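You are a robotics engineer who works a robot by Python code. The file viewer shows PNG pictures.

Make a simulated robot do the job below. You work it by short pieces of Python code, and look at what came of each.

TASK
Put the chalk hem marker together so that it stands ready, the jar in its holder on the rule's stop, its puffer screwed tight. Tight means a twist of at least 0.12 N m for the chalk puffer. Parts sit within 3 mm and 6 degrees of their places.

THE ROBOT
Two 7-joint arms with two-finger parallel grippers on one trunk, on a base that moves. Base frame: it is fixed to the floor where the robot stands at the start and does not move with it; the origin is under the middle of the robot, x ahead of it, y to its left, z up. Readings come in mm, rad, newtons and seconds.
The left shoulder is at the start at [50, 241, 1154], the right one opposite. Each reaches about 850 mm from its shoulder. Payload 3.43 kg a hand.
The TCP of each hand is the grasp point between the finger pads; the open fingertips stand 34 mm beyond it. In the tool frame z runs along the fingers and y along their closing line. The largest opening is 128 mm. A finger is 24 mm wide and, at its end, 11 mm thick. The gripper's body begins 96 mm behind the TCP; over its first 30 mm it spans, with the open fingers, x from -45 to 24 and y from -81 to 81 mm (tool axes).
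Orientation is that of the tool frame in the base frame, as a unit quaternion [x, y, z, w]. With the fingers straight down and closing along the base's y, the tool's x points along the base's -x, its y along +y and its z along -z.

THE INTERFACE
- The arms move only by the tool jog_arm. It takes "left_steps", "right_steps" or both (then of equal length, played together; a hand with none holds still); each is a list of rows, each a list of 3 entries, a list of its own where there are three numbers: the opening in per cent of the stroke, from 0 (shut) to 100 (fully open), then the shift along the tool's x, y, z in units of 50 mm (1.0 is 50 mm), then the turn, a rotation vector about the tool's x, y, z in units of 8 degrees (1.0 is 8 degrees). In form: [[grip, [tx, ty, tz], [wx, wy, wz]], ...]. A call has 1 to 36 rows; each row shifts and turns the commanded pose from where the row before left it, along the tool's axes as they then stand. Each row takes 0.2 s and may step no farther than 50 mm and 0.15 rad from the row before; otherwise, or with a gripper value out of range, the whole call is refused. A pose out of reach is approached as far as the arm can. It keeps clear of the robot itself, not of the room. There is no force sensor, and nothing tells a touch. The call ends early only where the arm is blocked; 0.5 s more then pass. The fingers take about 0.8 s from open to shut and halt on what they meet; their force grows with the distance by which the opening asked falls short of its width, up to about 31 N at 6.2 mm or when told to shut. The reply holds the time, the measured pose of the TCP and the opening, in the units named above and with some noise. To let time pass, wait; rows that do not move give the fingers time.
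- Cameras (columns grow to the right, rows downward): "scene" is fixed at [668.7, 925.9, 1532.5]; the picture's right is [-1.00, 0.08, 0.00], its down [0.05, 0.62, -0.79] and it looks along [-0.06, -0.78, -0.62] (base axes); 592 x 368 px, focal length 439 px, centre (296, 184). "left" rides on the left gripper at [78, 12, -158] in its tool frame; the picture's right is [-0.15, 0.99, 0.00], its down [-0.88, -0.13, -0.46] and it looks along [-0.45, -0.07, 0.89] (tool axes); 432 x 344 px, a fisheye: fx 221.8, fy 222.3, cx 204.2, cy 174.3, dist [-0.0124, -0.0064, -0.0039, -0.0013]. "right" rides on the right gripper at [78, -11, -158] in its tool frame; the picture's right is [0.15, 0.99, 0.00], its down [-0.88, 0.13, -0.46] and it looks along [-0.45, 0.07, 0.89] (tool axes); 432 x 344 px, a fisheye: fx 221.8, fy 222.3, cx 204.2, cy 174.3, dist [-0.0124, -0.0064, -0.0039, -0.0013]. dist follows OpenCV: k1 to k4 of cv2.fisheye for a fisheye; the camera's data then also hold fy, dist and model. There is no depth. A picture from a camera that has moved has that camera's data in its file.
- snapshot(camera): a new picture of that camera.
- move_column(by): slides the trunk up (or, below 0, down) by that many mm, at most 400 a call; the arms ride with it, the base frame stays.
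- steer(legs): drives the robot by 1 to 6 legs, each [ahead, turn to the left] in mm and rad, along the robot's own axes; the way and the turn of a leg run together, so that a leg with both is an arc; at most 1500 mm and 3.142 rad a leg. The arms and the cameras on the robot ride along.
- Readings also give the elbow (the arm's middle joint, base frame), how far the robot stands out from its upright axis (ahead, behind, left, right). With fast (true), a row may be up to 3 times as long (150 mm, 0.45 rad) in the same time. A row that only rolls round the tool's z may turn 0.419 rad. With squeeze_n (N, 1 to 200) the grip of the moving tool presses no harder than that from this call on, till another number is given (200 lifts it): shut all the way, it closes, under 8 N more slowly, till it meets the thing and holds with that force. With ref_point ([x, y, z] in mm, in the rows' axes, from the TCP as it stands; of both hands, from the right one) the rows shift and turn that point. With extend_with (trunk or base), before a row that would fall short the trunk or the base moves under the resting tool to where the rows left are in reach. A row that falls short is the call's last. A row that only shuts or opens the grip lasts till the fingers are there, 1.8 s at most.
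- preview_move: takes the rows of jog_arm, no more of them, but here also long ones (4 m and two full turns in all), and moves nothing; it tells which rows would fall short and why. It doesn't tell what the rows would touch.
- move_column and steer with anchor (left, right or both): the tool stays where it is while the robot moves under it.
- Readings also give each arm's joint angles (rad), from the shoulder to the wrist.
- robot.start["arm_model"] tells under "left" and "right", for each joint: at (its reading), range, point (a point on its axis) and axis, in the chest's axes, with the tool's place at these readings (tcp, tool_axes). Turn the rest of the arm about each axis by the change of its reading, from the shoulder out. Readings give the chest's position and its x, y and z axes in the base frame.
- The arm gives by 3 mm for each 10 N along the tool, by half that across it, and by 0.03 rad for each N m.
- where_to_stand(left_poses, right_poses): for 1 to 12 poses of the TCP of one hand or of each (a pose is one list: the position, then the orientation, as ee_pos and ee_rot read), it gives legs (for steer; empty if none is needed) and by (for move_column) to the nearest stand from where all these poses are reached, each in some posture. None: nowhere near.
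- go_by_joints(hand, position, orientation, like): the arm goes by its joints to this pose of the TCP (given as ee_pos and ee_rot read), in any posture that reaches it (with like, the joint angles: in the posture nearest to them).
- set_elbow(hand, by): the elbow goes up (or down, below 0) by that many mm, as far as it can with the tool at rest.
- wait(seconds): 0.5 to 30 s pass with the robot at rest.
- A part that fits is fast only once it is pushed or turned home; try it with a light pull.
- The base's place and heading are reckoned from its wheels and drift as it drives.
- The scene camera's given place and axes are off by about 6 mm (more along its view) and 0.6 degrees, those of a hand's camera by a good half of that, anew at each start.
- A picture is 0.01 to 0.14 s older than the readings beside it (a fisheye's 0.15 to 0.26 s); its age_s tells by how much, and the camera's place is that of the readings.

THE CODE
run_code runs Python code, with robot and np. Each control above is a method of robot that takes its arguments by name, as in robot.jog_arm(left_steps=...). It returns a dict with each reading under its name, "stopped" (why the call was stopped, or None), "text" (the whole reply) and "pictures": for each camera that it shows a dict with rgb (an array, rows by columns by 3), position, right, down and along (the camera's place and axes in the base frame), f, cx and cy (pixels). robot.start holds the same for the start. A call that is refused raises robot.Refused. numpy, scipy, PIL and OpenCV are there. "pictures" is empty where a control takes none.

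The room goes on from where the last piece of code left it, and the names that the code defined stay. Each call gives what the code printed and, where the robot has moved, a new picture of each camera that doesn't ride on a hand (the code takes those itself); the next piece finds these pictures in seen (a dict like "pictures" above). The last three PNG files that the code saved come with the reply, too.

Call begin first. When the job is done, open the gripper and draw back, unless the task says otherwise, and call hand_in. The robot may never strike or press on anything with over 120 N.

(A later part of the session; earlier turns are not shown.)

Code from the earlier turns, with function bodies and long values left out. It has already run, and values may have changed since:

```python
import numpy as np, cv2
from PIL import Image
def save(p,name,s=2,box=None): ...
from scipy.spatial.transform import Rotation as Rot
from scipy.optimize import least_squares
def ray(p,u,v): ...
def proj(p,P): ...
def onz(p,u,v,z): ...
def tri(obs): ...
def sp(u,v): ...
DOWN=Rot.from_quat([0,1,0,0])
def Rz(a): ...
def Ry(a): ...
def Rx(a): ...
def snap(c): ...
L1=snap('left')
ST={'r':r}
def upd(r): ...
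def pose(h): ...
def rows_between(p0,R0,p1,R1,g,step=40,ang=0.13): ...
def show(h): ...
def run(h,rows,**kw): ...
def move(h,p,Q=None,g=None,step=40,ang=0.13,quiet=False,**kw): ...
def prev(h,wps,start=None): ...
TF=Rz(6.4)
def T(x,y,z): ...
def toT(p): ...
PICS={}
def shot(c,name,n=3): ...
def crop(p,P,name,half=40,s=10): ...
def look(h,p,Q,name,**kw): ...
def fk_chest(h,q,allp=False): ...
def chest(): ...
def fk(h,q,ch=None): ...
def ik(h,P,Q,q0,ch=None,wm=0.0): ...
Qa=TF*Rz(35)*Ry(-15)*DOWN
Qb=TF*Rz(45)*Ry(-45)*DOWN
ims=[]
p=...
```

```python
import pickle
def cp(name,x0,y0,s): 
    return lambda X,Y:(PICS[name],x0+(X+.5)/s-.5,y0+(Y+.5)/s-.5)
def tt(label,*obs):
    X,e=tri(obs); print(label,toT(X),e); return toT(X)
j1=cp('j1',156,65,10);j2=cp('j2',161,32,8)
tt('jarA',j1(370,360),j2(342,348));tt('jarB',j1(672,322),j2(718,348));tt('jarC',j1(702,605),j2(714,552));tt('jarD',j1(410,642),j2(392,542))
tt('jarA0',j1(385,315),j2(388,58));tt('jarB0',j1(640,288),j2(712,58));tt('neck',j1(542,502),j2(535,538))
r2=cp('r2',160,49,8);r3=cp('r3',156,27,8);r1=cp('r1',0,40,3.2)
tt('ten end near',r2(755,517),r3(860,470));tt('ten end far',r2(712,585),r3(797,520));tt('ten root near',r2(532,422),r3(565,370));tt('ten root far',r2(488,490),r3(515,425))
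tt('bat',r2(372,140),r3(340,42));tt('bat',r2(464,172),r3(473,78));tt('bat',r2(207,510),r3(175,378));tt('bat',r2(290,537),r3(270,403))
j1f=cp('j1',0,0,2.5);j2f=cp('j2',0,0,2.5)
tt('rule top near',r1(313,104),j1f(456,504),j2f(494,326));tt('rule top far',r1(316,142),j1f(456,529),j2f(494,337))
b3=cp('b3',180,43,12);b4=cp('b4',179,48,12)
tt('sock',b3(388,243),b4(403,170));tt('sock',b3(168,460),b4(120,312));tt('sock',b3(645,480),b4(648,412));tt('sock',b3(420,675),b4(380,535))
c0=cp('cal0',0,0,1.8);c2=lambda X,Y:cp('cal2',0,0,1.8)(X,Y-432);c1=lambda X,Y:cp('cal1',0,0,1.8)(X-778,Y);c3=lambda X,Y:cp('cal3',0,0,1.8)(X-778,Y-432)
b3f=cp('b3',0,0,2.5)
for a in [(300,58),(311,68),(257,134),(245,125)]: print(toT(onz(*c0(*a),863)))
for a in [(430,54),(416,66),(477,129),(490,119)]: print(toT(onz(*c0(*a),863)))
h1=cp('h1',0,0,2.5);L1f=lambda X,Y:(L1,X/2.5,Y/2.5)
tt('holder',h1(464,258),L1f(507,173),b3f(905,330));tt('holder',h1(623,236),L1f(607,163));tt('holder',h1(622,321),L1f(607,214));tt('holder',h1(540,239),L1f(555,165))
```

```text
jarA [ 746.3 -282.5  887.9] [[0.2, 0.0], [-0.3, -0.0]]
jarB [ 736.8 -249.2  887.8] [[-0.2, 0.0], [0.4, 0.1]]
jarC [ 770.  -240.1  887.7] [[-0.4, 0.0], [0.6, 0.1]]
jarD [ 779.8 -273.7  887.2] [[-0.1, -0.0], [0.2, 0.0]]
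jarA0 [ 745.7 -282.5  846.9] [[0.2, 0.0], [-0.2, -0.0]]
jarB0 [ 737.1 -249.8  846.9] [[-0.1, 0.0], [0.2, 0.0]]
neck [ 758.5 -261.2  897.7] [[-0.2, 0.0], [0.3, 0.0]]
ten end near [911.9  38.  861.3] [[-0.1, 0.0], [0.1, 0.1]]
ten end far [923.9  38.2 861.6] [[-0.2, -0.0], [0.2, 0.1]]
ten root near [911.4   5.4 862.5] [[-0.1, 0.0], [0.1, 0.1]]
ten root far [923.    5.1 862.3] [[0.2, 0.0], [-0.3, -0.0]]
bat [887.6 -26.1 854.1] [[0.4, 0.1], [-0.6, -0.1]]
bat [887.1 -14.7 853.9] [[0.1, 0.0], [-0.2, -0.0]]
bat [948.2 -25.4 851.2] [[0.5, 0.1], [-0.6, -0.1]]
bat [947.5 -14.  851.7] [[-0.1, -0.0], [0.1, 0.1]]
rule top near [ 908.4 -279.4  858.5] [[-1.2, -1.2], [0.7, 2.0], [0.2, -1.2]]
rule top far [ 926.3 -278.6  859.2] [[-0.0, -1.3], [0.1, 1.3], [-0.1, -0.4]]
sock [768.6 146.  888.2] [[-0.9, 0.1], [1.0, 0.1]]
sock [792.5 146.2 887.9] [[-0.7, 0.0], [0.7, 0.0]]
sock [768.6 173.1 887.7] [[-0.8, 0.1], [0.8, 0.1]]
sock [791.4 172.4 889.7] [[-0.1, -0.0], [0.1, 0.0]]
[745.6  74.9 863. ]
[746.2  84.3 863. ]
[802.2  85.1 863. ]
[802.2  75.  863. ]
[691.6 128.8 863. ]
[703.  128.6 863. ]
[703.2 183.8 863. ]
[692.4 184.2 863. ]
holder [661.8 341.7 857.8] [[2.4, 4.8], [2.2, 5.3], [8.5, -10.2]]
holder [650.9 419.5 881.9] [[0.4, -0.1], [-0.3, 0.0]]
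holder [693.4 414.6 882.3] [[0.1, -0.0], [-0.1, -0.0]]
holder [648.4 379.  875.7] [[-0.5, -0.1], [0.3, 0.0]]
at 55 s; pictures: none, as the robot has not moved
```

```python
from scipy.ndimage import map_coordinates, gaussian_filter
CAL={'left':np.zeros(6),'right':np.zeros(6),'scene':np.zeros(6)}
def cal(p,c=None,dp=None):
    c=CAL[p.get('cam','scene')] if c is None else c
    M=np.c_[p['right'],p['down'],p['along']]
    U,_,Vt=np.linalg.svd(M);M=U@Vt
    q=dict(p); q['position']=np.array(p['position'])+M@c[:3]+(0 if dp is None else dp)
    M2=M@Rot.from_rotvec(np.radians(c[3:6])).as_matrix()
    q['right'],q['down'],q['along']=M2.T
    return q
SG=np.array([[a,b,c] for a in(-1,1) for b in(-1,1) for c in(-1,1)],float)
ED=[(i,j) for i in range(8) for j in range(i+1,8) if np.abs(SG[i]-SG[j]).sum()==2]
def box(o,Rm,lo,hi):
    lo=np.array(lo,float);hi=np.array(hi,float); return ('box',o+Rm@((lo+hi)/2),Rm,np.abs(hi-lo)/2)
def cyl(o,Rm,c,r,z0,z1): return ('cyl',o+Rm@np.array([c[0],c[1],(z0+z1)/2]),Rm,np.array([r,r,abs(z1-z0)/2]))
def hit(prim,o,P):
    # does segment o->P pass through prim (shrunk a little)?
    k,c,Rm,h=prim; a=(o-c)@Rm; b=(P-c)@Rm; d=b-a; h=h-0.15
    d=np.where(np.abs(d)<1e-9,1e-9,d)
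    t1=(-h-a)/d;t2=(h-a)/d; lo=np.minimum(t1,t2);hi=np.maximum(t1,t2)
    if k=='box': tl=lo.max(1);th=hi.min(1)
    else:
        A=d[:,0]**2+d[:,1]**2;B=a[0]*d[:,0]+a[1]*d[:,1];C=a[0]**2+a[1]**2-h[0]**2;D=B*B-A*C
        s=np.sqrt(np.maximum(D,0)); tl=np.maximum((-B-s)/A,lo[:,2]);th=np.where(D>0,np.minimum((-B+s)/A,hi[:,2]),-1)
    return (tl<th)&(tl<1)&(th>0)
def samples(prim,o,sp=2.0):
    k,c,Rm,h=prim; U=[];Tn=[];I=[]
    if k=='box':
        for e,(i,j) in enumerate(ED):
            Ln=np.linalg.norm((SG[i]-SG[j])*h); n=int(min(60,(Ln-3)/sp))
            if n<1: continue
            t=(1.5+(np.arange(n)+.5)/n*(Ln-3))/Ln
            U.append(SG[i]+np.outer(t,SG[j]-SG[i]));Tn.append(np.tile((SG[j]-SG[i])/2,(n,1)));I.append(np.full(n,e))
    else:
        n=int(min(120,2*np.pi*h[0]/sp));a=np.arange(n)*2*np.pi/n
        for e,z in enumerate((-1,1)):
            U.append(np.c_[np.cos(a),np.sin(a),np.full(n,z)]);Tn.append(np.c_[-np.sin(a),np.cos(a),np.zeros(n)]);I.append(np.full(n,e))
        oc=(o-c)@Rm; d=np.hypot(oc[0],oc[1]); n=int((2*h[2]-3)/sp)
        if d>h[0] and n>0:
            for e,s in enumerate((-1,1)):
                an=np.arctan2(oc[1],oc[0])+s*np.arccos(h[0]/d); z=((np.arange(n)+.5)/n*2-1)*(1-1.5/h[2])
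                U.append(np.c_[np.full(n,np.cos(an)),np.full(n,np.sin(an)),z]);Tn.append(np.tile([0,0,1.],(n,1)));I.append(np.full(n,2+e))
    if not U: return np.zeros((0,3)),np.zeros((0,3)),np.zeros(0)
    return np.vstack(U),np.vstack(Tn),np.concatenate(I)
def wpt(prim,U): return prim[1]+(U*prim[3])@prim[2].T
def grip_prims(P,Q,w):
    Rm=Q.as_matrix()
    return [box(P,Rm,[-14,w/2-1,-96],[14,w/2+16,36]),box(P,Rm,[-14,-w/2+1,-96],[14,-w/2-16,36]),box(P,Rm,[-45,-85,-135],[30,85,-94])]
def visible(pc,prims,extra=(),sp=2.0):
    o=pc['position']; out=[]; allp=list(prims.values())+list(extra)
    for n,pr in prims.items():
        U,Tn,I=samples(pr,o,sp)
        if not len(U): continue
        P=wpt(pr,U); ok=np.ones(len(P),bool)
        for q in allp: ok&=~hit(q,o,P)
        uv=proj(pc,P); H,W=pc['rgb'].shape[:2]
        ok&=(uv[:,0]>4)&(uv[:,0]<W-5)&(uv[:,1]>4)&(uv[:,1]<H-5)&((P-o)@pc['along']>5)
        if 'model' in pc: ok&=np.hypot(uv[:,0]-pc['cx'],uv[:,1]-pc['cy'])<215
        if not ok.any(): continue
        t=proj(pc,P+Tn@pr[2].T*0.5)-uv; t/=np.linalg.norm(t,axis=1,keepdims=True)+1e-12
        out.append((n,U[ok],uv[ok],np.c_[-t[ok,1],t[ok,0]],I[ok]))
    return out
def extras(p):
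    return grip_prims(*p['tcp'],p.get('w',128))+list(p.get('occ',[])) if 'tcp' in p else list(p.get('occ',[]))
def match(p,pc,prims,rad=2.0,thr=5,sep=2.2,use=None):
    vis=visible(pc,prims,extras(p))
    if not vis: return []
    dense=visible(pc,prims,extras(p),0.7)
    if 'g' not in p: p['g']=[gaussian_filter(p['rgb'][...,c].astype(float),0.4) for c in range(3)]
    from scipy.spatial import cKDTree
    duv=np.vstack([v[2] for v in dense]);dn=np.vstack([v[3] for v in dense]);tree=cKDTree(duv)
    s=np.arange(-rad-.25,rad+.26,0.25);res=[]
    for n,U,uv,nr,I in vis:
        if use is not None and not use(n): continue
        X=uv[:,None,:]+s[None,:,None]*nr[:,None,:]
        def sm(X): return np.stack([map_coordinates(g,[X[...,1],X[...,0]],order=3,prefilter=False,mode='nearest') for g in p['g']],-1)
        G=np.linalg.norm(sm(X+.5*nr[:,None,:])-sm(X-.5*nr[:,None,:]),axis=-1)/1.73
        k=G.argmax(1);ok=(k>0)&(k<len(s)-1)&(G.max(1)>thr);k=np.clip(k,1,len(s)-2);i=np.arange(len(k))
        a,b,c=G[i,k-1],G[i,k],G[i,k+1];off=s[k]+0.25*0.5*(a-c)/np.minimum(a-2*b+c,-1e-9)
        for j,nb in enumerate(tree.query_ball_point(uv,sep+.5)):
            dd=np.abs((duv[nb]-uv[j])@nr[j]); 
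            if np.any((dd>0.7)&(dd<sep)&(np.abs(dn[nb]@nr[j])>0.8)): ok[j]=False
        if ok.any(): res.append((n,U[ok],uv[ok]+off[ok,None]*nr[ok],nr[ok],np.minimum(1,b[ok]/20)))
    return res
def overlay(p,prims,P,half=45,s=10,name=None,extra=True):
    pc=cal(p); im,x0,y0=crop(pc,P,None,half,s); im=im.copy()
    for n,U,uv,nr,I in visible(pc,prims,extras(p) if extra else (),1.5):
        for u,v in uv: cv2.circle(im,(int(round((u-x0+.5)*s-.5)),int(round((v-y0+.5)*s-.5))),1,(0,255,255),-1)
    if name: Image.fromarray(im).save(name); print(name,'origin',x0,y0,'scale',s)
    return im
def fit(model,par,free,views,cams=(),rads=(3,2,1.5),prior=None,use=None,jit=0,verbose=True,thr=5):
    # model(par,p)->dict of prims
    par=dict(par); dps={v:np.zeros(3) for v in views}
    for rad in rads:
        M={v:match(PICS[v],cal(PICS[v],dp=dps[v]),model(par,PICS[v]),rad,use=use,thr=thr) for v in views}
        x0=np.r_[[par[k] for k in free],*[CAL[c] for c in cams],*([dps[v] for v in views] if jit else [])]
        def unpack(x):
            q=dict(par);q.update(zip(free,x));i=len(free);C=dict(CAL)
            for c in cams: C[c]=x[i:i+6];i+=6
            D={v:(x[i+3*k:i+3*k+3] if jit else np.zeros(3)) for k,v in enumerate(views)}
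            return q,C,D
        def f(x,per=False):
            q,C,D=unpack(x);out=[];pv={}
            for v in views:
                p=PICS[v]
                if not M[v]: continue
                pc=cal(p,C[p['cam']],D[v]);pr=model(q,p)
                Pw=np.vstack([wpt(pr[m[0]],m[1]) for m in M[v]])
                e=((proj(pc,Pw)-np.vstack([m[2] for m in M[v]]))*np.vstack([m[3] for m in M[v]])).sum(1)
                out.append(e*np.concatenate([m[4] for m in M[v]]));pv[v]=(len(e),round(float(np.median(np.abs(e))),2))
            if per: return pv
            for c in cams: out.append(C[c]/np.array([3,3,3,.35,.35,.35])*(0.5 if c=='scene' else 1)*0.6)
            if jit: out+= [D[v]/jit*0.6 for v in views]
            out.append(np.array([(q[k]-par[k])*0.02 for k in free]))
            if prior: out.append(np.array([(q[k]-m)/sd*0.5 for k,(m,sd) in prior.items()]))
            return np.concatenate(out)
        sol=least_squares(f,x0,loss='soft_l1',f_scale=0.4,max_nfev=12)
        par,C,dps=unpack(sol.x)
        for c in cams: CAL[c]=C[c].copy()
    if verbose:
        print(f(sol.x,True)); print({k:round(float(par[k]),2) for k in free})
        for c in cams: print(c,np.round(CAL[c],2).tolist())
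        if jit: print({v:np.round(dps[v],1).tolist() for v in views})
    return par
TFm=TF.as_matrix()
def rz(a):
    c,s=np.cos(np.radians(a)),np.sin(np.radians(a)); return np.array([[c,-s,0],[s,c,0],[0,0,1]])
def m_base(q):
    d={}; o=TFm@[q['cx'],q['cy'],0]
    for k in range(4): d['cleat%d'%k]=box(o,TFm@rz(q['cyaw']+90*k),[q['cr'],-q['cl'],q['z0']],[q['cr']+q['cw'],q['cl'],q['cz']])
    o=TFm@[q['bx'],q['by'],0];Rm=TFm@rz(q['byaw'])
    d['disk']=cyl(o,Rm,(0,0),q['br'],q['z0'],q['bz'])
    d['sock']=box(o,Rm,[-q['sx'],-q['sy'],q['bz']],[q['sx'],q['sy'],q['sz']])
    return d
def m_jar(q,o,Rm):
    return {'jar':box(o,Rm,[-q['jw'],-q['jw'],0],[q['jw'],q['jw'],q['jh']]),'neck':cyl(o,Rm,(0,0),q['nr'],q['jh'],q['nh'])}
def m_rule(q,o,Rm):
    # origin at the shoulder, z from the tenon to the top, x across the wide face
    return {'rule':box(o,Rm,[-q['rw'],-q['rt'],0],[q['rw'],q['rt'],q['rl']]),'tenon':box(o,Rm,[-q['tw'],-q['tt'],-q['tl']],[q['tw'],q['tt'],0]),'stop':box(o,Rm,[-q['kw'],-q['kt'],q['k0']],[q['kw'],q['kt'],q['k1']])}
RLY=np.array([[1,0,0],[0,0,-1],[0,1,0]],float)
def m_world(q,p=None):
    d=m_base(q)
    d.update(m_jar(q,TFm@[q['jx'],q['jy'],q['z0']],TFm@rz(q['jyaw'])))
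    d.update(m_rule(q,TFm@[q['rx'],q['ry'],q['rz']],TFm@rz(q['ryaw'])@RLY))
    for k in '12': d['bat'+k]=box(TFm@[q['ax'+k],q['ay'+k],0],TFm@rz(q['ryaw']),[-q['al'],-q['aw'],q['z0']],[q['al'],q['aw'],q['az']])
    return d
W=dict(z0=845,cx=779,cy=160,cyaw=0,cr=77,cl=30,cw=11,cz=853,bx=780,by=160,byaw=0,br=75,bz=857,sx=12.5,sy=13,sz=889,
 jx=758.3,jy=-261.3,jyaw=15.5,jw=17.3,jh=42,nr=12,nh=52,rx=917.3,ry=5.2,rz=857,ryaw=0,rw=10,rt=6,rl=284,tw=6,tt=6,tl=33,kw=14,kt=10,k0=62,k1=68,ax1=918,ay1=-20,ax2=918,ay2=-228,al=30,aw=6,az=852)
ims=[overlay(PICS[v],m_world(W),T(779,160,860),80,4) for v in('cal0','cal1','cal2','cal3')]
Image.fromarray(np.vstack([np.hstack(ims[:2]),np.hstack(ims[2:])])).save('c1.png')
overlay(PICS['r1'],m_world(W),T(917,-130,860),130,5,'c2.png');
```

```text
c2.png origin 81 0 scale 5
at 55 s; pictures: c1.png, c2.png
```

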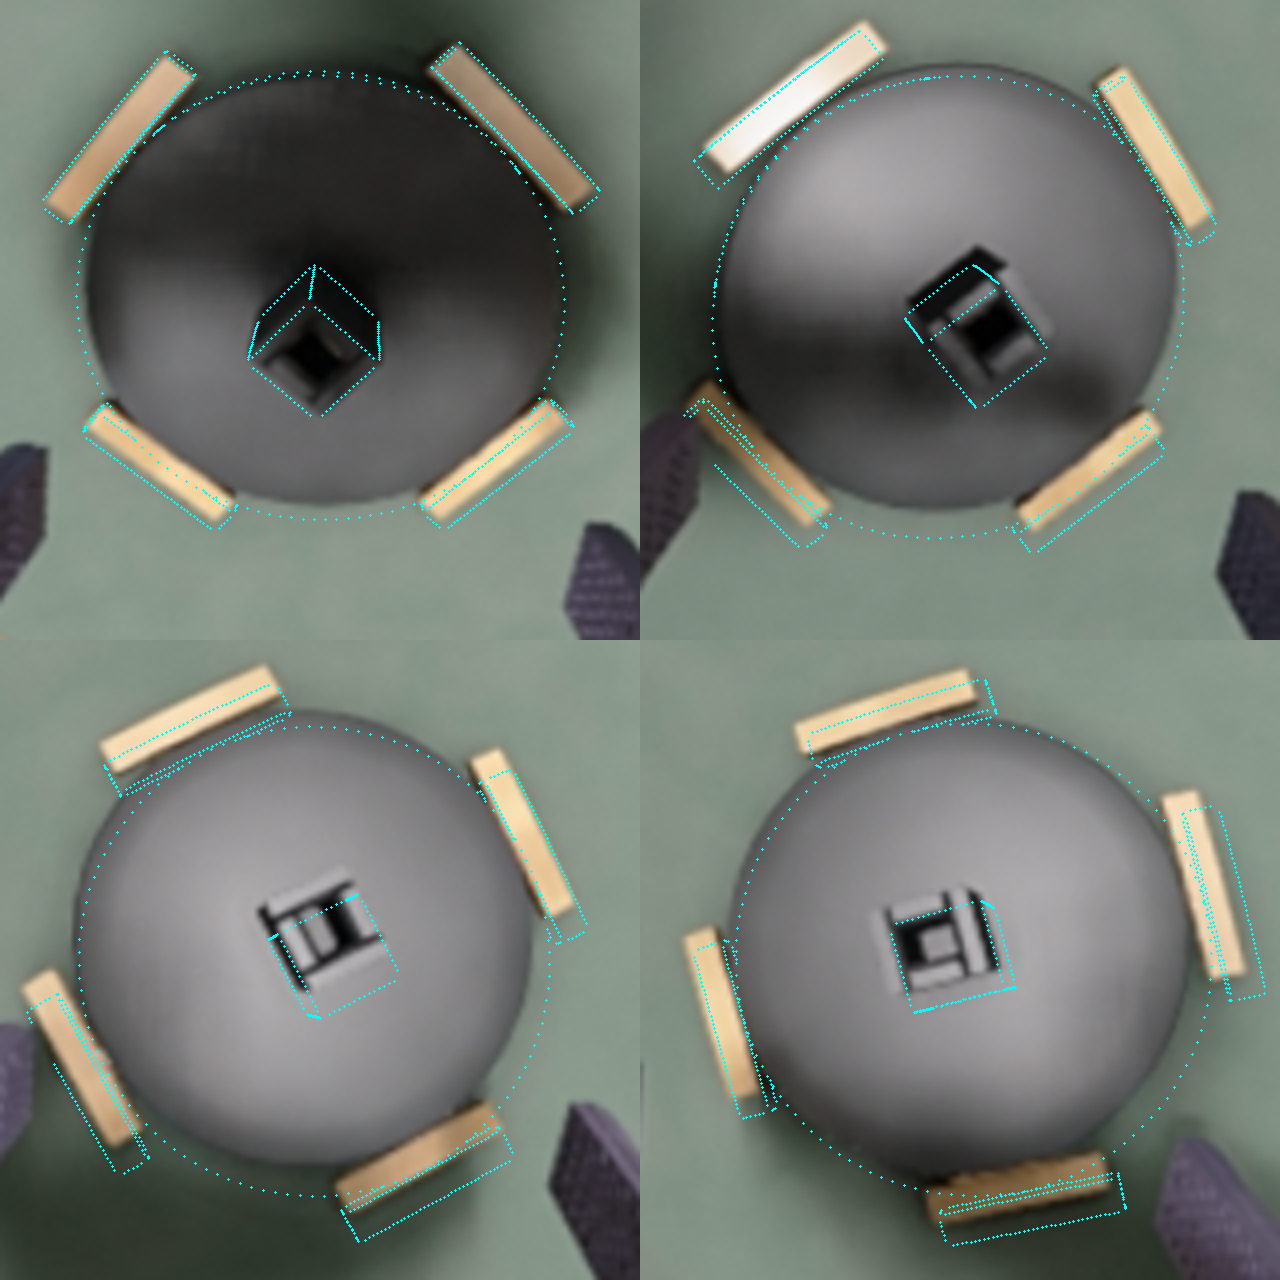

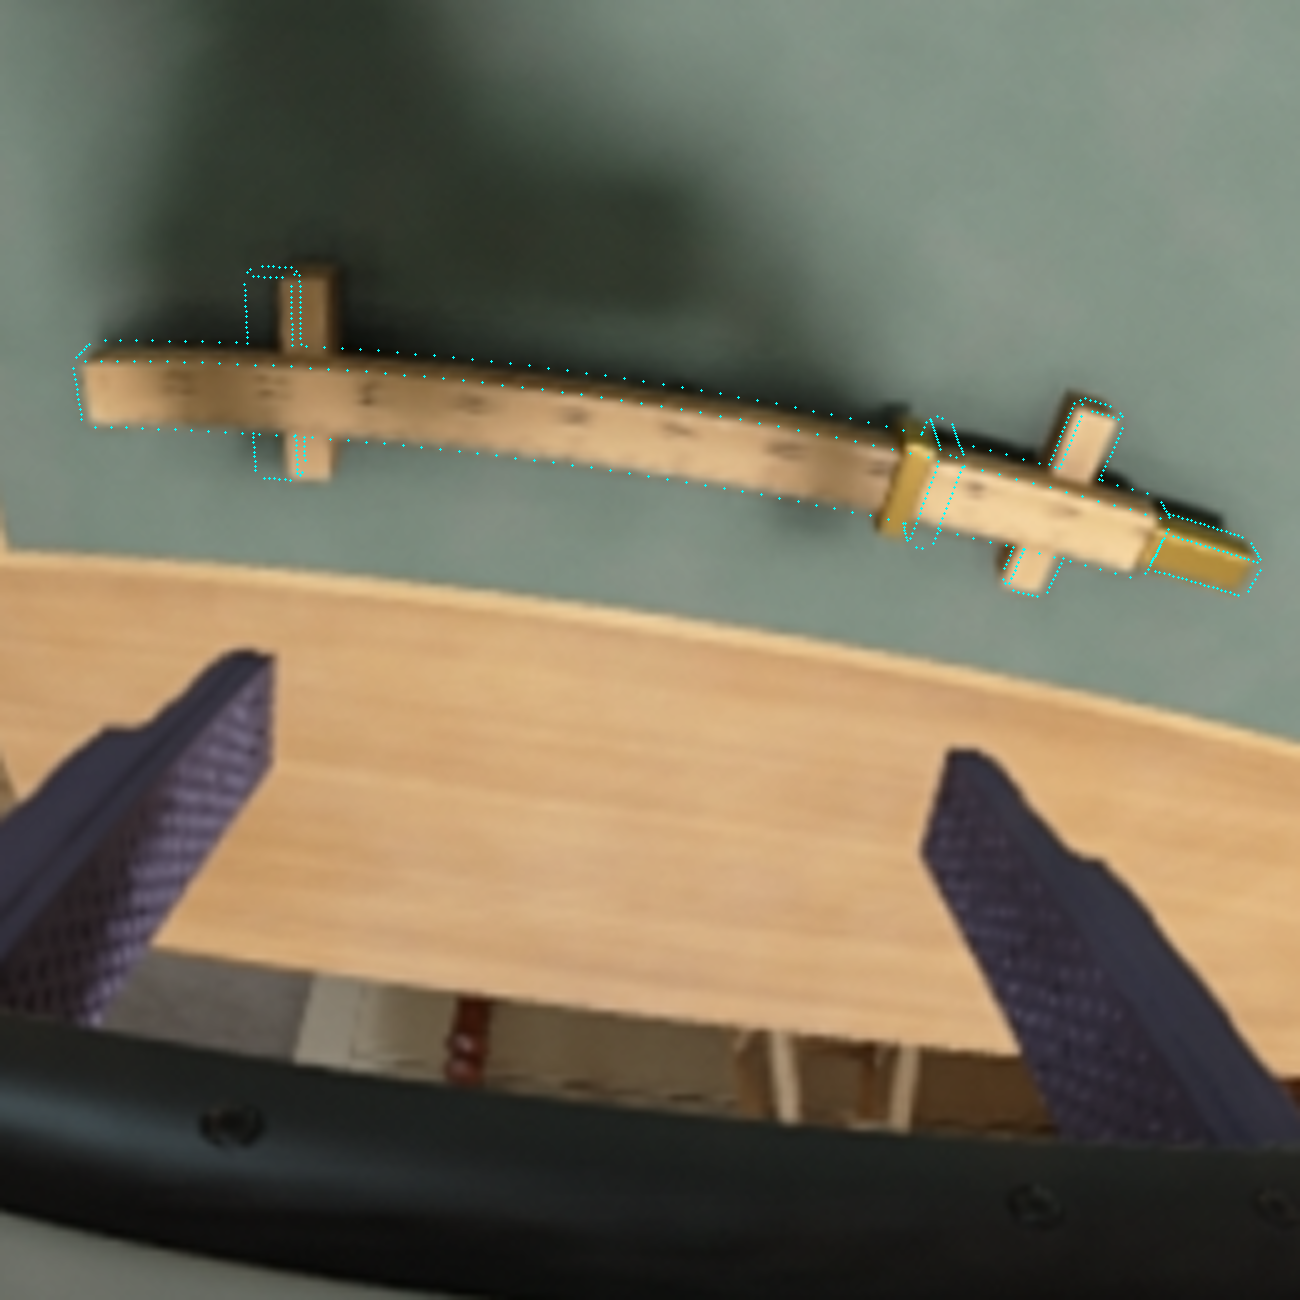

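```python
def tile(v,ox,oy):
    _,x0,y0=crop(PICS[v],T(779,160,860),None,80,4); f=cp(v,x0,y0,4); return lambda X,Y:f(X-ox,Y-oy)
t0,t1,t2,t3=tile('cal0',0,0),tile('cal1',640,0),tile('cal2',0,640),tile('cal3',640,640)
PT={'-Y':[t0(119,138),t1(762,452),t2(417,1154),t3(1204,886)],'-X':[t0(514,128),t1(795,95),t2(82,1058),t3(1016,1193),b3f(672,53)],
'+X':[t0(160,464),t1(1090,470),t2(525,833),t3(885,710),b3f(416,293)],'+Y':[t0(493,461),t1(1157,147),t2(191,719),t3(720,1014),b3f(656,292)],
'jA':[j1(370,360),j2(342,348)],'jB':[j1(672,322),j2(718,348)],'jC':[j1(702,605),j2(714,552)],'jD':[j1(410,642),j2(392,542)],
'ten':[r2(755,517),r3(860,470),r1(1061,228),b3f(175,240)],'tenf':[r2(712,585),r3(797,520),r1(1052,250),b3f(164,259)],'rt':[r1(313,104),j1f(456,504),j2f(494,326)],
's1':[b3(388,243),b4(403,170)],'s2':[b3(168,460),b4(120,312)],'s3':[b3(645,480),b4(648,412)]}
def fpt(c,pr=False):
    out=[]
    for k,obs in PT.items():
        ob=[(cal(p,c),u,v) for p,u,v in obs]; X,e=tri(ob)
        out+=[proj(p,X)[0]-[u,v] for p,u,v in ob]
        if pr: print(k,toT(X),e)
    return np.r_[np.concatenate(out),c/np.array([3,3,3,.35,.35,.35])*0.5]
s=least_squares(fpt,np.zeros(6),loss='soft_l1',f_scale=.5); print(np.round(s.x,2).tolist()); fpt(s.x,True); CAL['right']=s.x
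```

```text
[1.56, 5.24, -4.89, -0.15, 0.1, -0.05]
-Y [781.2  79.9 843.6] [[0.2, -0.3], [-0.3, 0.3], [0.4, -0.0], [-0.7, 0.2]]
-X [697.2 163.  848.8] [[-0.4, -0.0], [-0.1, -0.2], [0.2, 0.3], [-0.4, -0.4], [0.7, -0.2]]
+X [865.5 163.6 845.8] [[0.0, -0.6], [0.1, 0.3], [0.1, -0.1], [-0.2, 0.2], [0.0, 0.4]]
+Y [780.2 247.1 847.8] [[-0.2, -0.4], [0.3, 0.2], [-0.1, -0.3], [0.3, 0.4], [-0.1, 0.3]]
jA [ 750.1 -280.4  888.4] [[0.2, 0.0], [-0.3, -0.0]]
jB [ 740.2 -245.7  888.2] [[0.2, -0.0], [-0.3, -0.0]]
jC [ 774.1 -236.4  889. ] [[0.1, -0.0], [-0.1, -0.0]]
jD [ 784.2 -271.1  888.6] [[-0.0, -0.0], [0.1, 0.0]]
ten [914.1  43.2 861.8] [[0.1, -0.4], [-0.2, -0.4], [0.2, 0.2], [-0.2, 0.3]]
tenf [925.7  42.8 863.9] [[0.1, -0.3], [0.0, 0.5], [-0.2, 0.2], [0.3, -0.3]]
rt [ 910.5 -277.2  863.9] [[-0.5, -0.5], [0.5, 0.9], [-0.2, -0.5]]
s1 [769.1 149.6 888.6] [[-0.6, 0.1], [0.7, 0.1]]
s2 [793.8 149.6 888.7] [[-0.5, 0.0], [0.6, 0.0]]
s3 [768.8 177.5 888.5] [[-0.3, 0.0], [0.4, 0.0]]
at 55 s; pictures: none, as the robot has not moved
```

```python
W.update(z0=841,cx=781.3,cy=163.4,cr=78,cl=30,cw=12,cz=847,bx=781.3,by=163.4,br=75,bz=853,sx=12.5,sy=13.5,sz=888.6,jx=762.1,jy=-258.4,jw=17.8,jh=47.5,nh=57.5,rx=920,ry=9,rz=857.5,rl=286,tl=34,k0=70,k1=76,ax1=920,ax2=920,ay1=-17,ay2=-216,az=852)
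VR=['j1','j2','r1','r2','r3','b3','b4','cal0','cal1','cal2','cal3']
import time;t_=time.time()
W2=fit(m_world,W,list(W.keys()),VR,cams=['right'],rads=(3,2,1.5),jit=0.7)
print(time.time()-t_)
ims=[overlay(PICS[v],m_world(W2),T(779,160,860),80,4) for v in('cal0','cal1','cal2','b4')]
Image.fromarray(np.vstack([np.hstack(ims[:2]),np.hstack(ims[2:])])).save('c1.png')
ims=[overlay(PICS[v],m_world(W2),P,80,4) for v,P in(('j2',T(762,-258,860)),('r1',T(920,-220,860)),('r2',T(920,-20,860)),('r3',T(920,-20,860)))]
Image.fromarray(np.vstack([np.hstack(ims[:2]),np.hstack(ims[2:])])).save('c2.png')
```

```text
{'j1': (394, 0.21), 'j2': (582, 0.23), 'r1': (402, 0.11), 'r2': (486, 0.16), 'r3': (306, 0.13), 'b3': (444, 0.12), 'b4': (362, 0.17), 'cal0': (607, 0.14), 'cal1': (408, 0.14), 'cal2': (527, 0.14), 'cal3': (369, 0.17)}
{'z0': 842.85, 'cx': 781.02, 'cy': 163.51, 'cyaw': -0.08, 'cr': 76.93, 'cl': 29.95, 'cw': 11.8, 'cz': 848.29, 'bx': 781.19, 'by': 163.6, 'byaw': -0.06, 'br': 74.6, 'bz': 853.25, 'sx': 11.99, 'sy': 14.07, 'sz': 888.8, 'jx': 762.32, 'jy': -258.2, 'jyaw': 14.98, 'jw': 17.95, 'jh': 43.74, 'nr': 12.18, 'nh': 54.84, 'rx': 921.05, 'ry': 6.87, 'rz': 858.53, 'ryaw': -0.17, 'rw': 9.52, 'rt': 3.88, 'rl': 283.61, 'tw': 6.79, 'tt': 4.16, 'tl': 35.44, 'kw': 13.87, 'kt': 6.95, 'k0': 66.0, 'k1': 74.43, 'ax1': 920.98, 'ay1': -17.39, 'ax2': 920.21, 'ay2': -217.28, 'al': 30.14, 'aw': 6.02, 'az': 853.24}
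right [1.38, 3.39, -3.04, -0.39, 0.06, 0.21]
{'j1': [-0.2, 0.4, 0.2], 'j2': [-1.6, 0.0, -0.9], 'r1': [-0.4, 0.1, 0.1], 'r2': [0.5, -0.4, 0.2], 'r3': [1.1, -0.2, -0.1], 'b3': [0.1, -0.2, 0.6], 'b4': [-0.4, 0.3, 0.3], 'cal0': [0.4, -0.2, -0.3], 'cal1': [-0.1, 0.1, 1.2], 'cal2': [0.8, -0.3, -0.6], 'cal3': [-0.2, 0.5, -0.9]}
26.297264575958252
at 55 s; pictures: c1.png, c2.png
```

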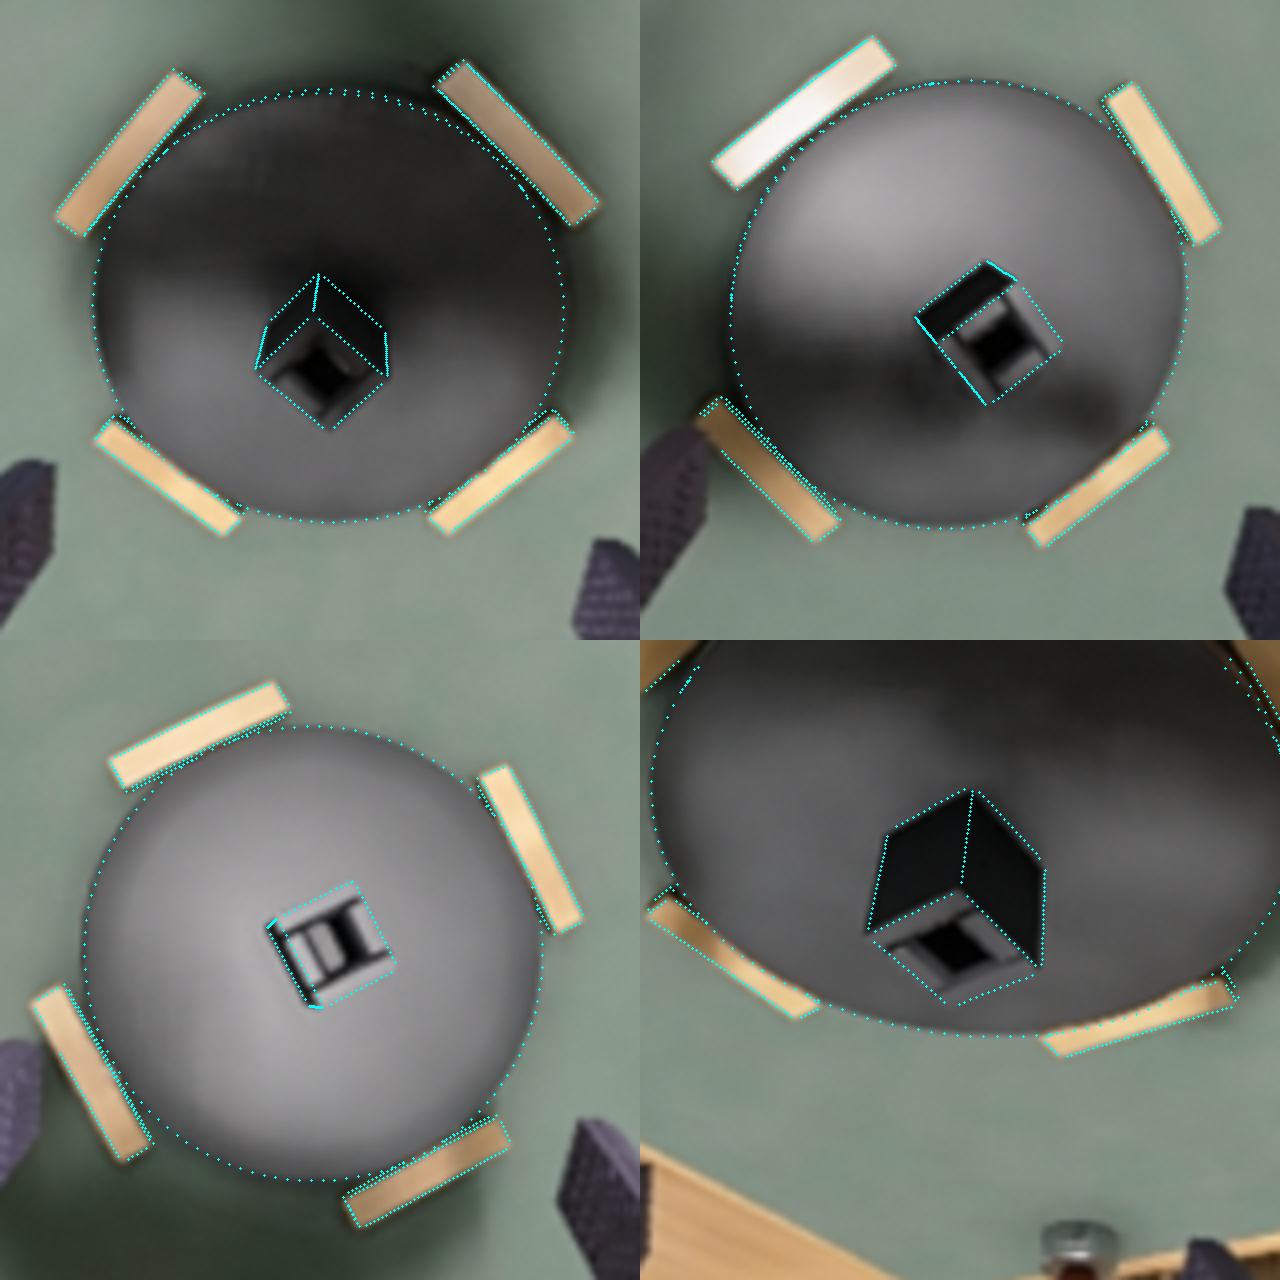

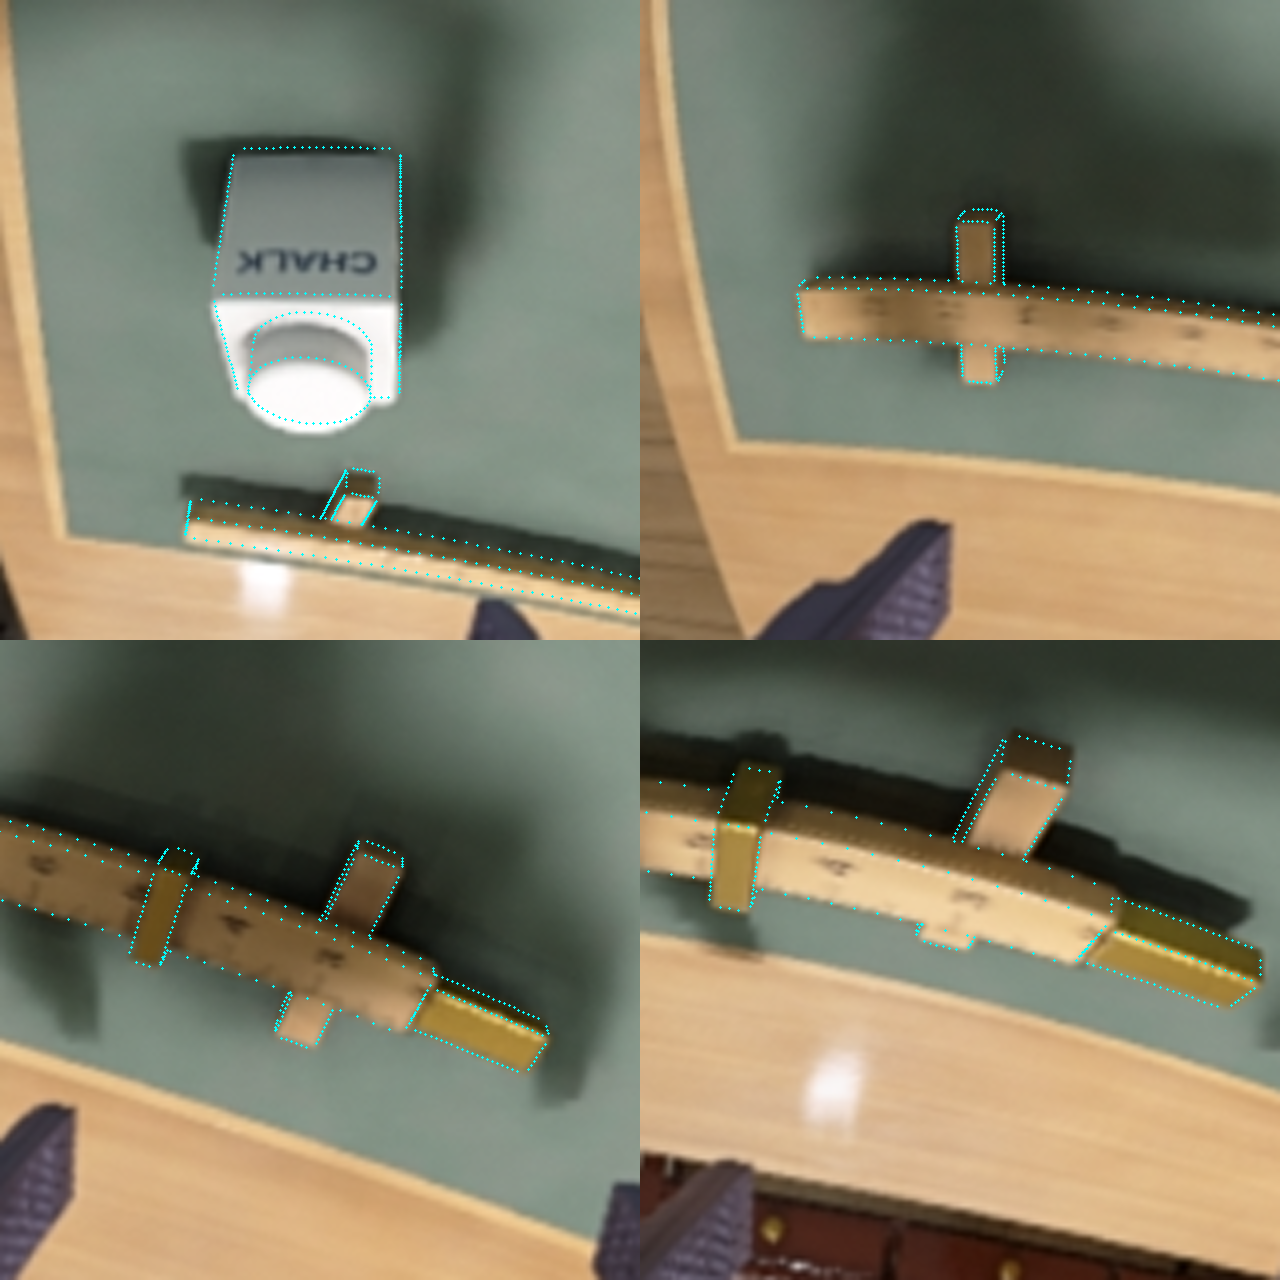

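```python
W=W2
move('right',T(740,100,1030),Qa*Rz(160),quiet=True,ang=0.14)
move('right',T(800,-150,1050),TF*Rz(-90)*DOWN)
print(ST['r']['right_elbow'])
move('left',T(780,250,1060),TF*DOWN)
ims=[]
for k,roll in enumerate([0,-100,100]):
    Q=TF*DOWN*Rz(roll)
    P=T(781,175,890)-Q.apply([25,0,85])
    t=prev('left',[(P,Q)]); print(roll,toT(P),t)
    if k==2:
        move('left',T(790,190,990),TF*DOWN,quiet=True); t=prev('left',[(P,Q)])
    if 'every row' not in t: continue
    p=look('left',P,Q,'lcal%d'%k)
    ims.append(overlay(p,m_world(W),T(779,160,860),80,4))
Image.fromarray(np.hstack(ims)).save('c1.png')
```

```text
err [-2.2  0.5 -4.2] ang 0.54
right pos [ 809.5  -59.4 1045.8] T [ 797.8 -149.3 1045.8] z [-0.002, 0.006, -1.0] y [1.0, -0.007, -0.003] w 128.0 q [1.83, 0.66, -1.57, 1.48, -1.37, 1.74, -0.72] stopped None
[621.0, -291.4, 1222.6]
  err [-1.8  2.1  1.9] ang 0.36
left pos [ 745.5  337.5 1061.9] T [ 778.5  252.3 1061.9] z [-0.002, 0.002, -1.0] y [0.006, 1.0, 0.002] w 128.2 q [-0.93, 2.56, 1.07, 1.54, 2.1, -1.49, 0.8] stopped None
0 [806. 175. 975.] left hand would fall short: row 1 (row 1: joint 1, 2 at its end (1 is at the shoulder); short by 81.0 mm and 0.0 rad; another posture of the arm reaches the last pose; with extend_with the robot looks for a place from which the rows are in reach)
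-100 [776.7 199.6 975. ] left hand would fall short: row 1 (row 1: joint 1, 2 at its end (1 is at the shoulder); short by 38.0 mm and 0.628 rad; another posture of the arm reaches the last pose; with extend_with the robot looks for a place from which the rows are in reach)
100 [776.7 150.4 975. ] left hand would fall short: row 1 (row 1: joint 1, 2 at its end (1 is at the shoulder); short by 90.0 mm and 1.152 rad; another posture of the arm reaches the last pose; with extend_with the robot looks for a place from which the rows are in reach)
Traceback (most recent call last):
  File "code20", line 17, in <module>
    Image.fromarray(np.hstack(ims)).save('c1.png')
                    ~~~~~~~~~^^^^^
ValueError: need at least one array to concatenate
at 62 s; pictures: scene
```

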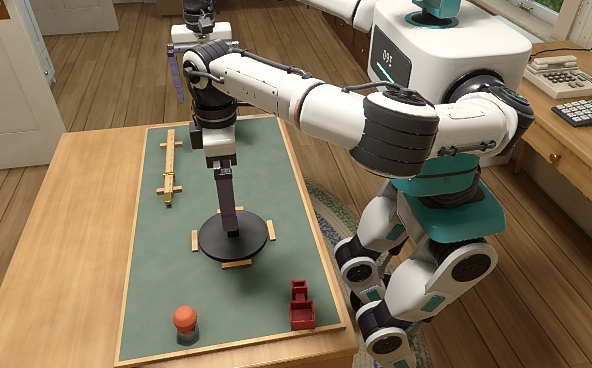

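```python
move('left',T(700,480,1150),TF*DOWN)
q=np.array(ST['r']['left_joint angles'])
sols=[]
for s3 in(1,-1):
  for flip in(0,1):
    seed=q.copy(); seed[0]+=np.pi; seed[1]=np.pi-seed[1]; seed[2]+=s3*np.pi
    if flip: seed[4]-=np.pi; seed[5]*=-1; seed[6]+=np.pi*(-1 if seed[6]>0 else 1)
    x,e,m=ik('left',*pose('left'),seed,wm=20); print(np.round(x,2).tolist(),round(e,2),round(m,2),toT(fk('left',x)[2][3])); sols.append(x)
for x in sols[2:]:
    print('path')
    for t in np.linspace(0,1,9):
        P,Q,pts=fk('left',q+(x-q)*t); print(toT(P),toT(pts[3]),toT(pts[5]))
```

```text
err [-1.9  0.1  1.6] ang 0.36
left pos [ 640.2  555.1 1151.6] T [ 698.1  480.3 1151.6] z [0.002, -0.006, -1.0] y [-0.0, 1.0, -0.006] w 128.2 q [-0.52, 2.05, 0.91, 1.54, 2.0, -1.89, 0.37] stopped None
[2.97, 0.25, 2.57, 1.65, 2.86, -1.18, -0.51] 128.66 0.0 [ 406.7  387.2 1443.9]
[2.61, -0.13, 2.57, 1.28, 0.19, 1.48, -3.0] 206.62 0.0 [ 509.9  270.1 1411.1]
[2.56, 1.11, -2.14, 1.54, 1.98, -1.92, 0.39] 0.55 0.09 [ 432.1  569.  1276.9]
[2.54, 1.11, -2.12, 1.54, -1.17, 1.92, -2.75] 0.79 0.08 [ 433.1  569.7 1274.5]
path
[ 697.2  481.2 1150.9] [ 427.4  567.1 1284.2] [ 697.1  482.4 1386.9]
[ 657.3  544.7 1150. ] [ 371.8  585.9 1269.7] [ 648.   558.4 1385.4]
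[ 629.1  576.1 1123.8] [ 338.7  599.7 1234. ] [ 613.1  616.2 1355.9]
[ 625.2  574.4 1089. ] [ 334.1  607.7 1193. ] [ 607.1  644.4 1313.6]
[ 642.6  547.5 1064.3] [ 355.2  609.6 1163. ] [ 630.   639.2 1281.3]
[ 668.8  509.6 1059.8] [ 390.8  605.8 1156.2] [ 667.   606.2 1275.1]
[ 691.1  477.2 1075.4] [ 425.2  596.9 1177.2] [ 698.3  558.  1297. ]
[ 702.6  464.8 1106.7] [ 442.7  584.3 1221.4] [ 710.1  511.1 1337.9]
[ 698.4  480.1 1151.3] [ 432.1  569.  1276.9] [ 697.9  481.6 1387.3]
path
[ 697.2  481.2 1150.9] [ 427.4  567.1 1284.2] [ 697.1  482.4 1386.9]
[ 774.   615.6 1194.7] [ 372.1  585.8 1269.9] [ 648.2  557.8 1385.8]
[ 804.4  721.8 1268.6] [ 338.8  599.6 1234.6] [ 613.1  615.4 1356.9]
[ 822.6  736.1 1337.2] [ 333.9  607.6 1193.7] [ 606.6  643.8 1315.3]
[ 844.4  643.2 1378.8] [ 354.4  609.7 1163.5] [ 628.7  639.4 1283.1]
[ 845.   482.7 1365.3] [ 389.6  606.  1156.2] [ 665.2  607.2 1276.5]
[ 809.4  353.1 1279. ] [ 424.1  597.3 1176.2] [ 696.5  559.4 1297.8]
[ 760.1  353.8 1171. ] [ 442.3  584.9 1219.4] [ 708.9  512.2 1338.3]
[ 698.2  479.8 1151.2] [ 433.1  569.7 1274.5] [ 697.5  481.2 1387.2]
at 64 s; pictures: scene
```

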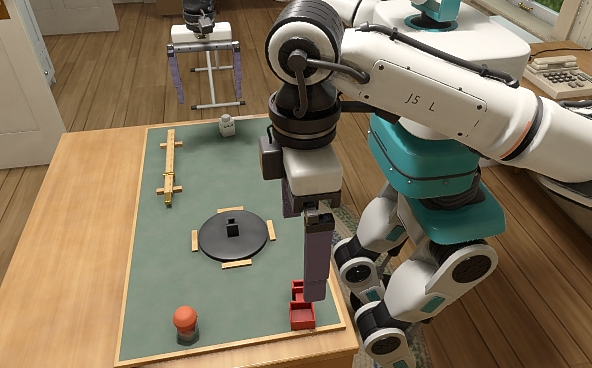

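```python
try:
    r=upd(robot.go_by_joints(hand='left',position=T(700,480,1130).tolist(),orientation=(TF*DOWN).as_quat().tolist(),like=[2.4,1.1,-2.0,1.54,1.85,-1.85,0.4]))
    show('left'); print(r['left_elbow'])
    ims=[]
    move('left',T(780,250,1060),TF*DOWN)
    for k,roll in enumerate([0,-100,100]):
        Q=TF*DOWN*Rz(roll)
        P=T(781,175,890)-Q.apply([25,0,85])
        if k==2: move('left',T(790,190,990),TF*DOWN,quiet=True)
        t=prev('left',[(P,Q)]); print(roll,toT(P),t)
        if 'every row' not in t: continue
        p=look('left',P,Q,'lcal%d'%k)
        ims.append(overlay(p,m_world(W),T(779,160,860),80,4))
    Image.fromarray(np.hstack(ims)).save('c1.png')
except robot.Refused as e: print(e)
```

```text
left pos [ 642.   554.7 1129.1] T [ 699.8  479.7 1129.1] z [0.002, -0.006, -1.0] y [-0.0, 1.0, -0.006] w 128.2 q [2.52, 1.14, -2.13, 1.58, 1.95, -1.89, 0.4] stopped None
[364.6, 617.3, 1265.2]
  err [ 0.7 -2.  -0.7] ang 0.75
left pos [ 748.   333.4 1059.3] T [ 780.5  247.9 1059.3] z [-0.01, 0.009, -1.0] y [-0.002, 1.0, 0.009] w 128.2 q [2.21, 0.57, -2.05, 1.52, 2.1, -1.51, 0.81] stopped None
0 [806. 175. 975.] every row is in reach
  err [1.3 3.1 2.4] ang 0.33
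left pos [782.8 266.9 977.4] T [807.7 178.  977.4] z [0.004, -0.004, -1.0] y [-0.0, 1.0, -0.004] w 128.2 q [2.01, 0.38, -2.06, 1.43, 2.03, -1.34, 0.9] stopped None
-100 [776.7 199.6 975. ] every row is in reach
  err [-2.1 -0.7 -2.2] ang 0.28
left pos [747.5 284.2 972.8] T [774.5 199.1 972.8] z [0.004, 0.002, -1.0] y [-0.984, -0.176, -0.004] w 128.2 q [2.15, 0.44, -2.21, 1.62, 2.1, -1.23, 2.66] stopped None
100 [776.7 150.4 975. ] every row is in reach
  err [-0.2 -1.2  1.7] ang 0.38
left pos [754.9 234.8 976.7] T [776.4 149.2 976.7] z [-0.002, 0.006, -1.0] y [0.984, -0.176, -0.003] w 128.2 q [1.87, 0.4, -1.81, 1.53, 1.85, -1.48, -0.66] stopped None
at 85 s; pictures: scene, c1.png
```

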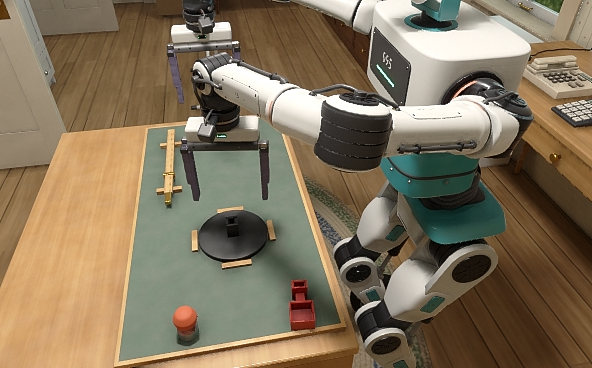

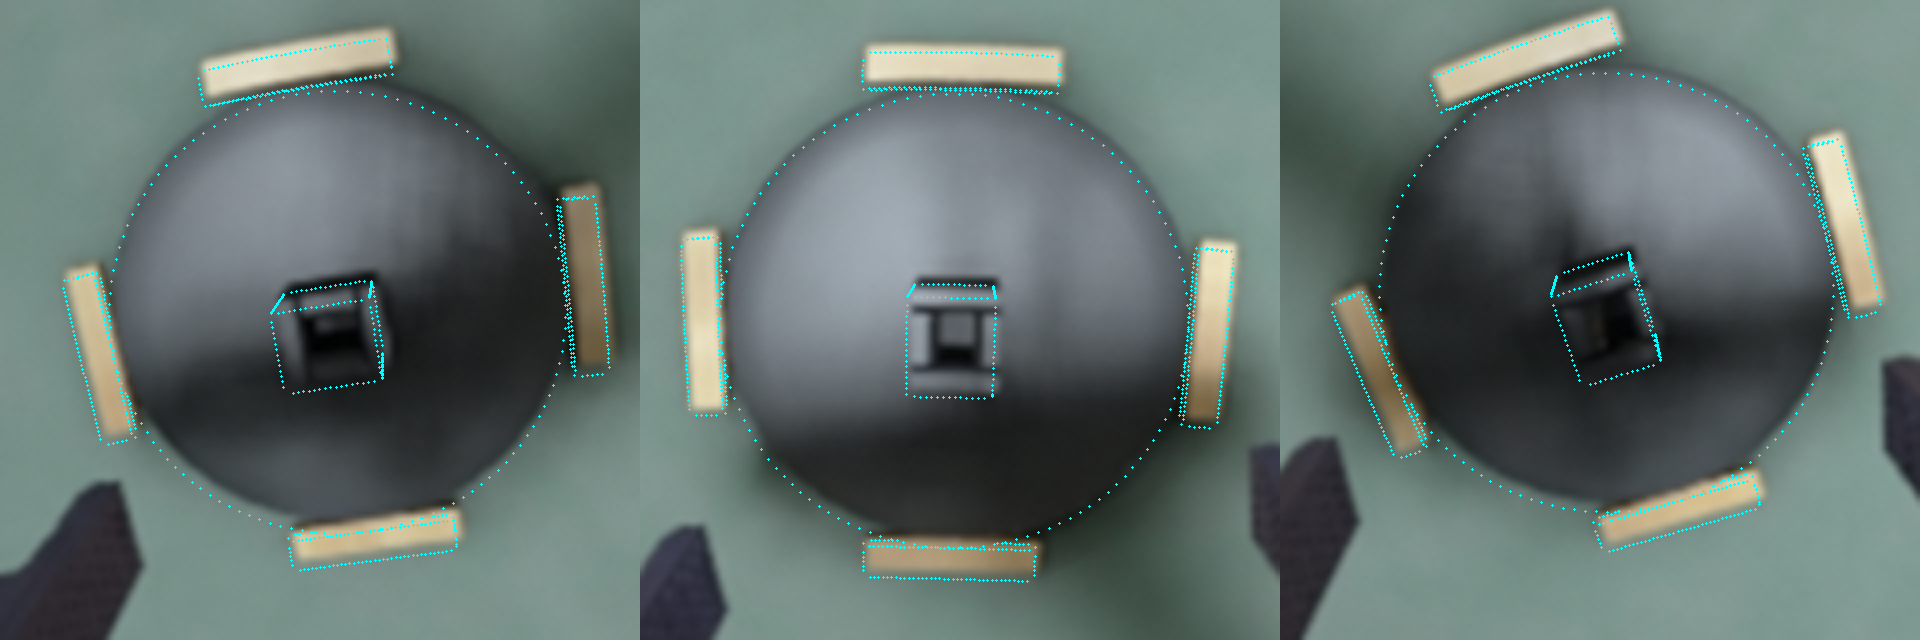

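```python
Qh=TF*Rz(-90)*Ry(-45)*DOWN
ims=[]
for nm,P,Q in [('h2',T(672,350,960),TF*Rz(-90)*DOWN),('h3',T(672,355,945),Qh),('h4',T(700,375,945),TF*Rz(-20)*Ry(-35)*DOWN)]:
    up=pose('left')[0]+[0,0,25]
    t=prev('left',[(up,pose('left')[1]),(P+[0,0,25],Q),(P,Q)]); print(t)
    if 'every row' not in t: continue
    move('left',up,quiet=True);move('left',P+[0,0,25],Q,quiet=True)
    p=look('left',P,Q,nm)
    crop(p,T(672,380,865),nm+'.png',65,7)
```

```text
every row is in reach
  err [ 0.7  2.5 -1. ] ang 0.37
left pos [629.5 425.2 959. ] T [673.  352.4 959. ] z [-0.006, -0.003, -1.0] y [1.0, 0.001, -0.006] w 128.2 q [1.96, 1.15, -1.89, 2.08, 1.73, -1.53, -0.67] stopped None
h2.png origin 134 48 scale 7
every row is in reach
  err [-1.1  2.3  1.2] ang 0.14
left pos [627.1 430.  946.2] T [671.1 357.4 946.2] z [-0.002, -0.708, -0.706] y [1.0, -0.002, -0.001] w 128.2 q [1.69, 1.48, -1.84, 1.82, 2.33, -1.22, -1.43] stopped None
h3.png origin 129 13 scale 7
every row is in reach
  err [ 0.4  0.2 -2. ] ang 0.47
left pos [654.2 450.9 943. ] T [700.4 375.2 943. ] z [0.537, -0.199, -0.82] y [0.35, 0.937, 0.002] w 128.2 q [1.63, 1.63, -1.69, 2.37, 1.26, -0.98, 0.48] stopped None
h4.png origin 122 18 scale 7
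at 97 s; pictures: scene, h2.png, h3.png, h4.png
```

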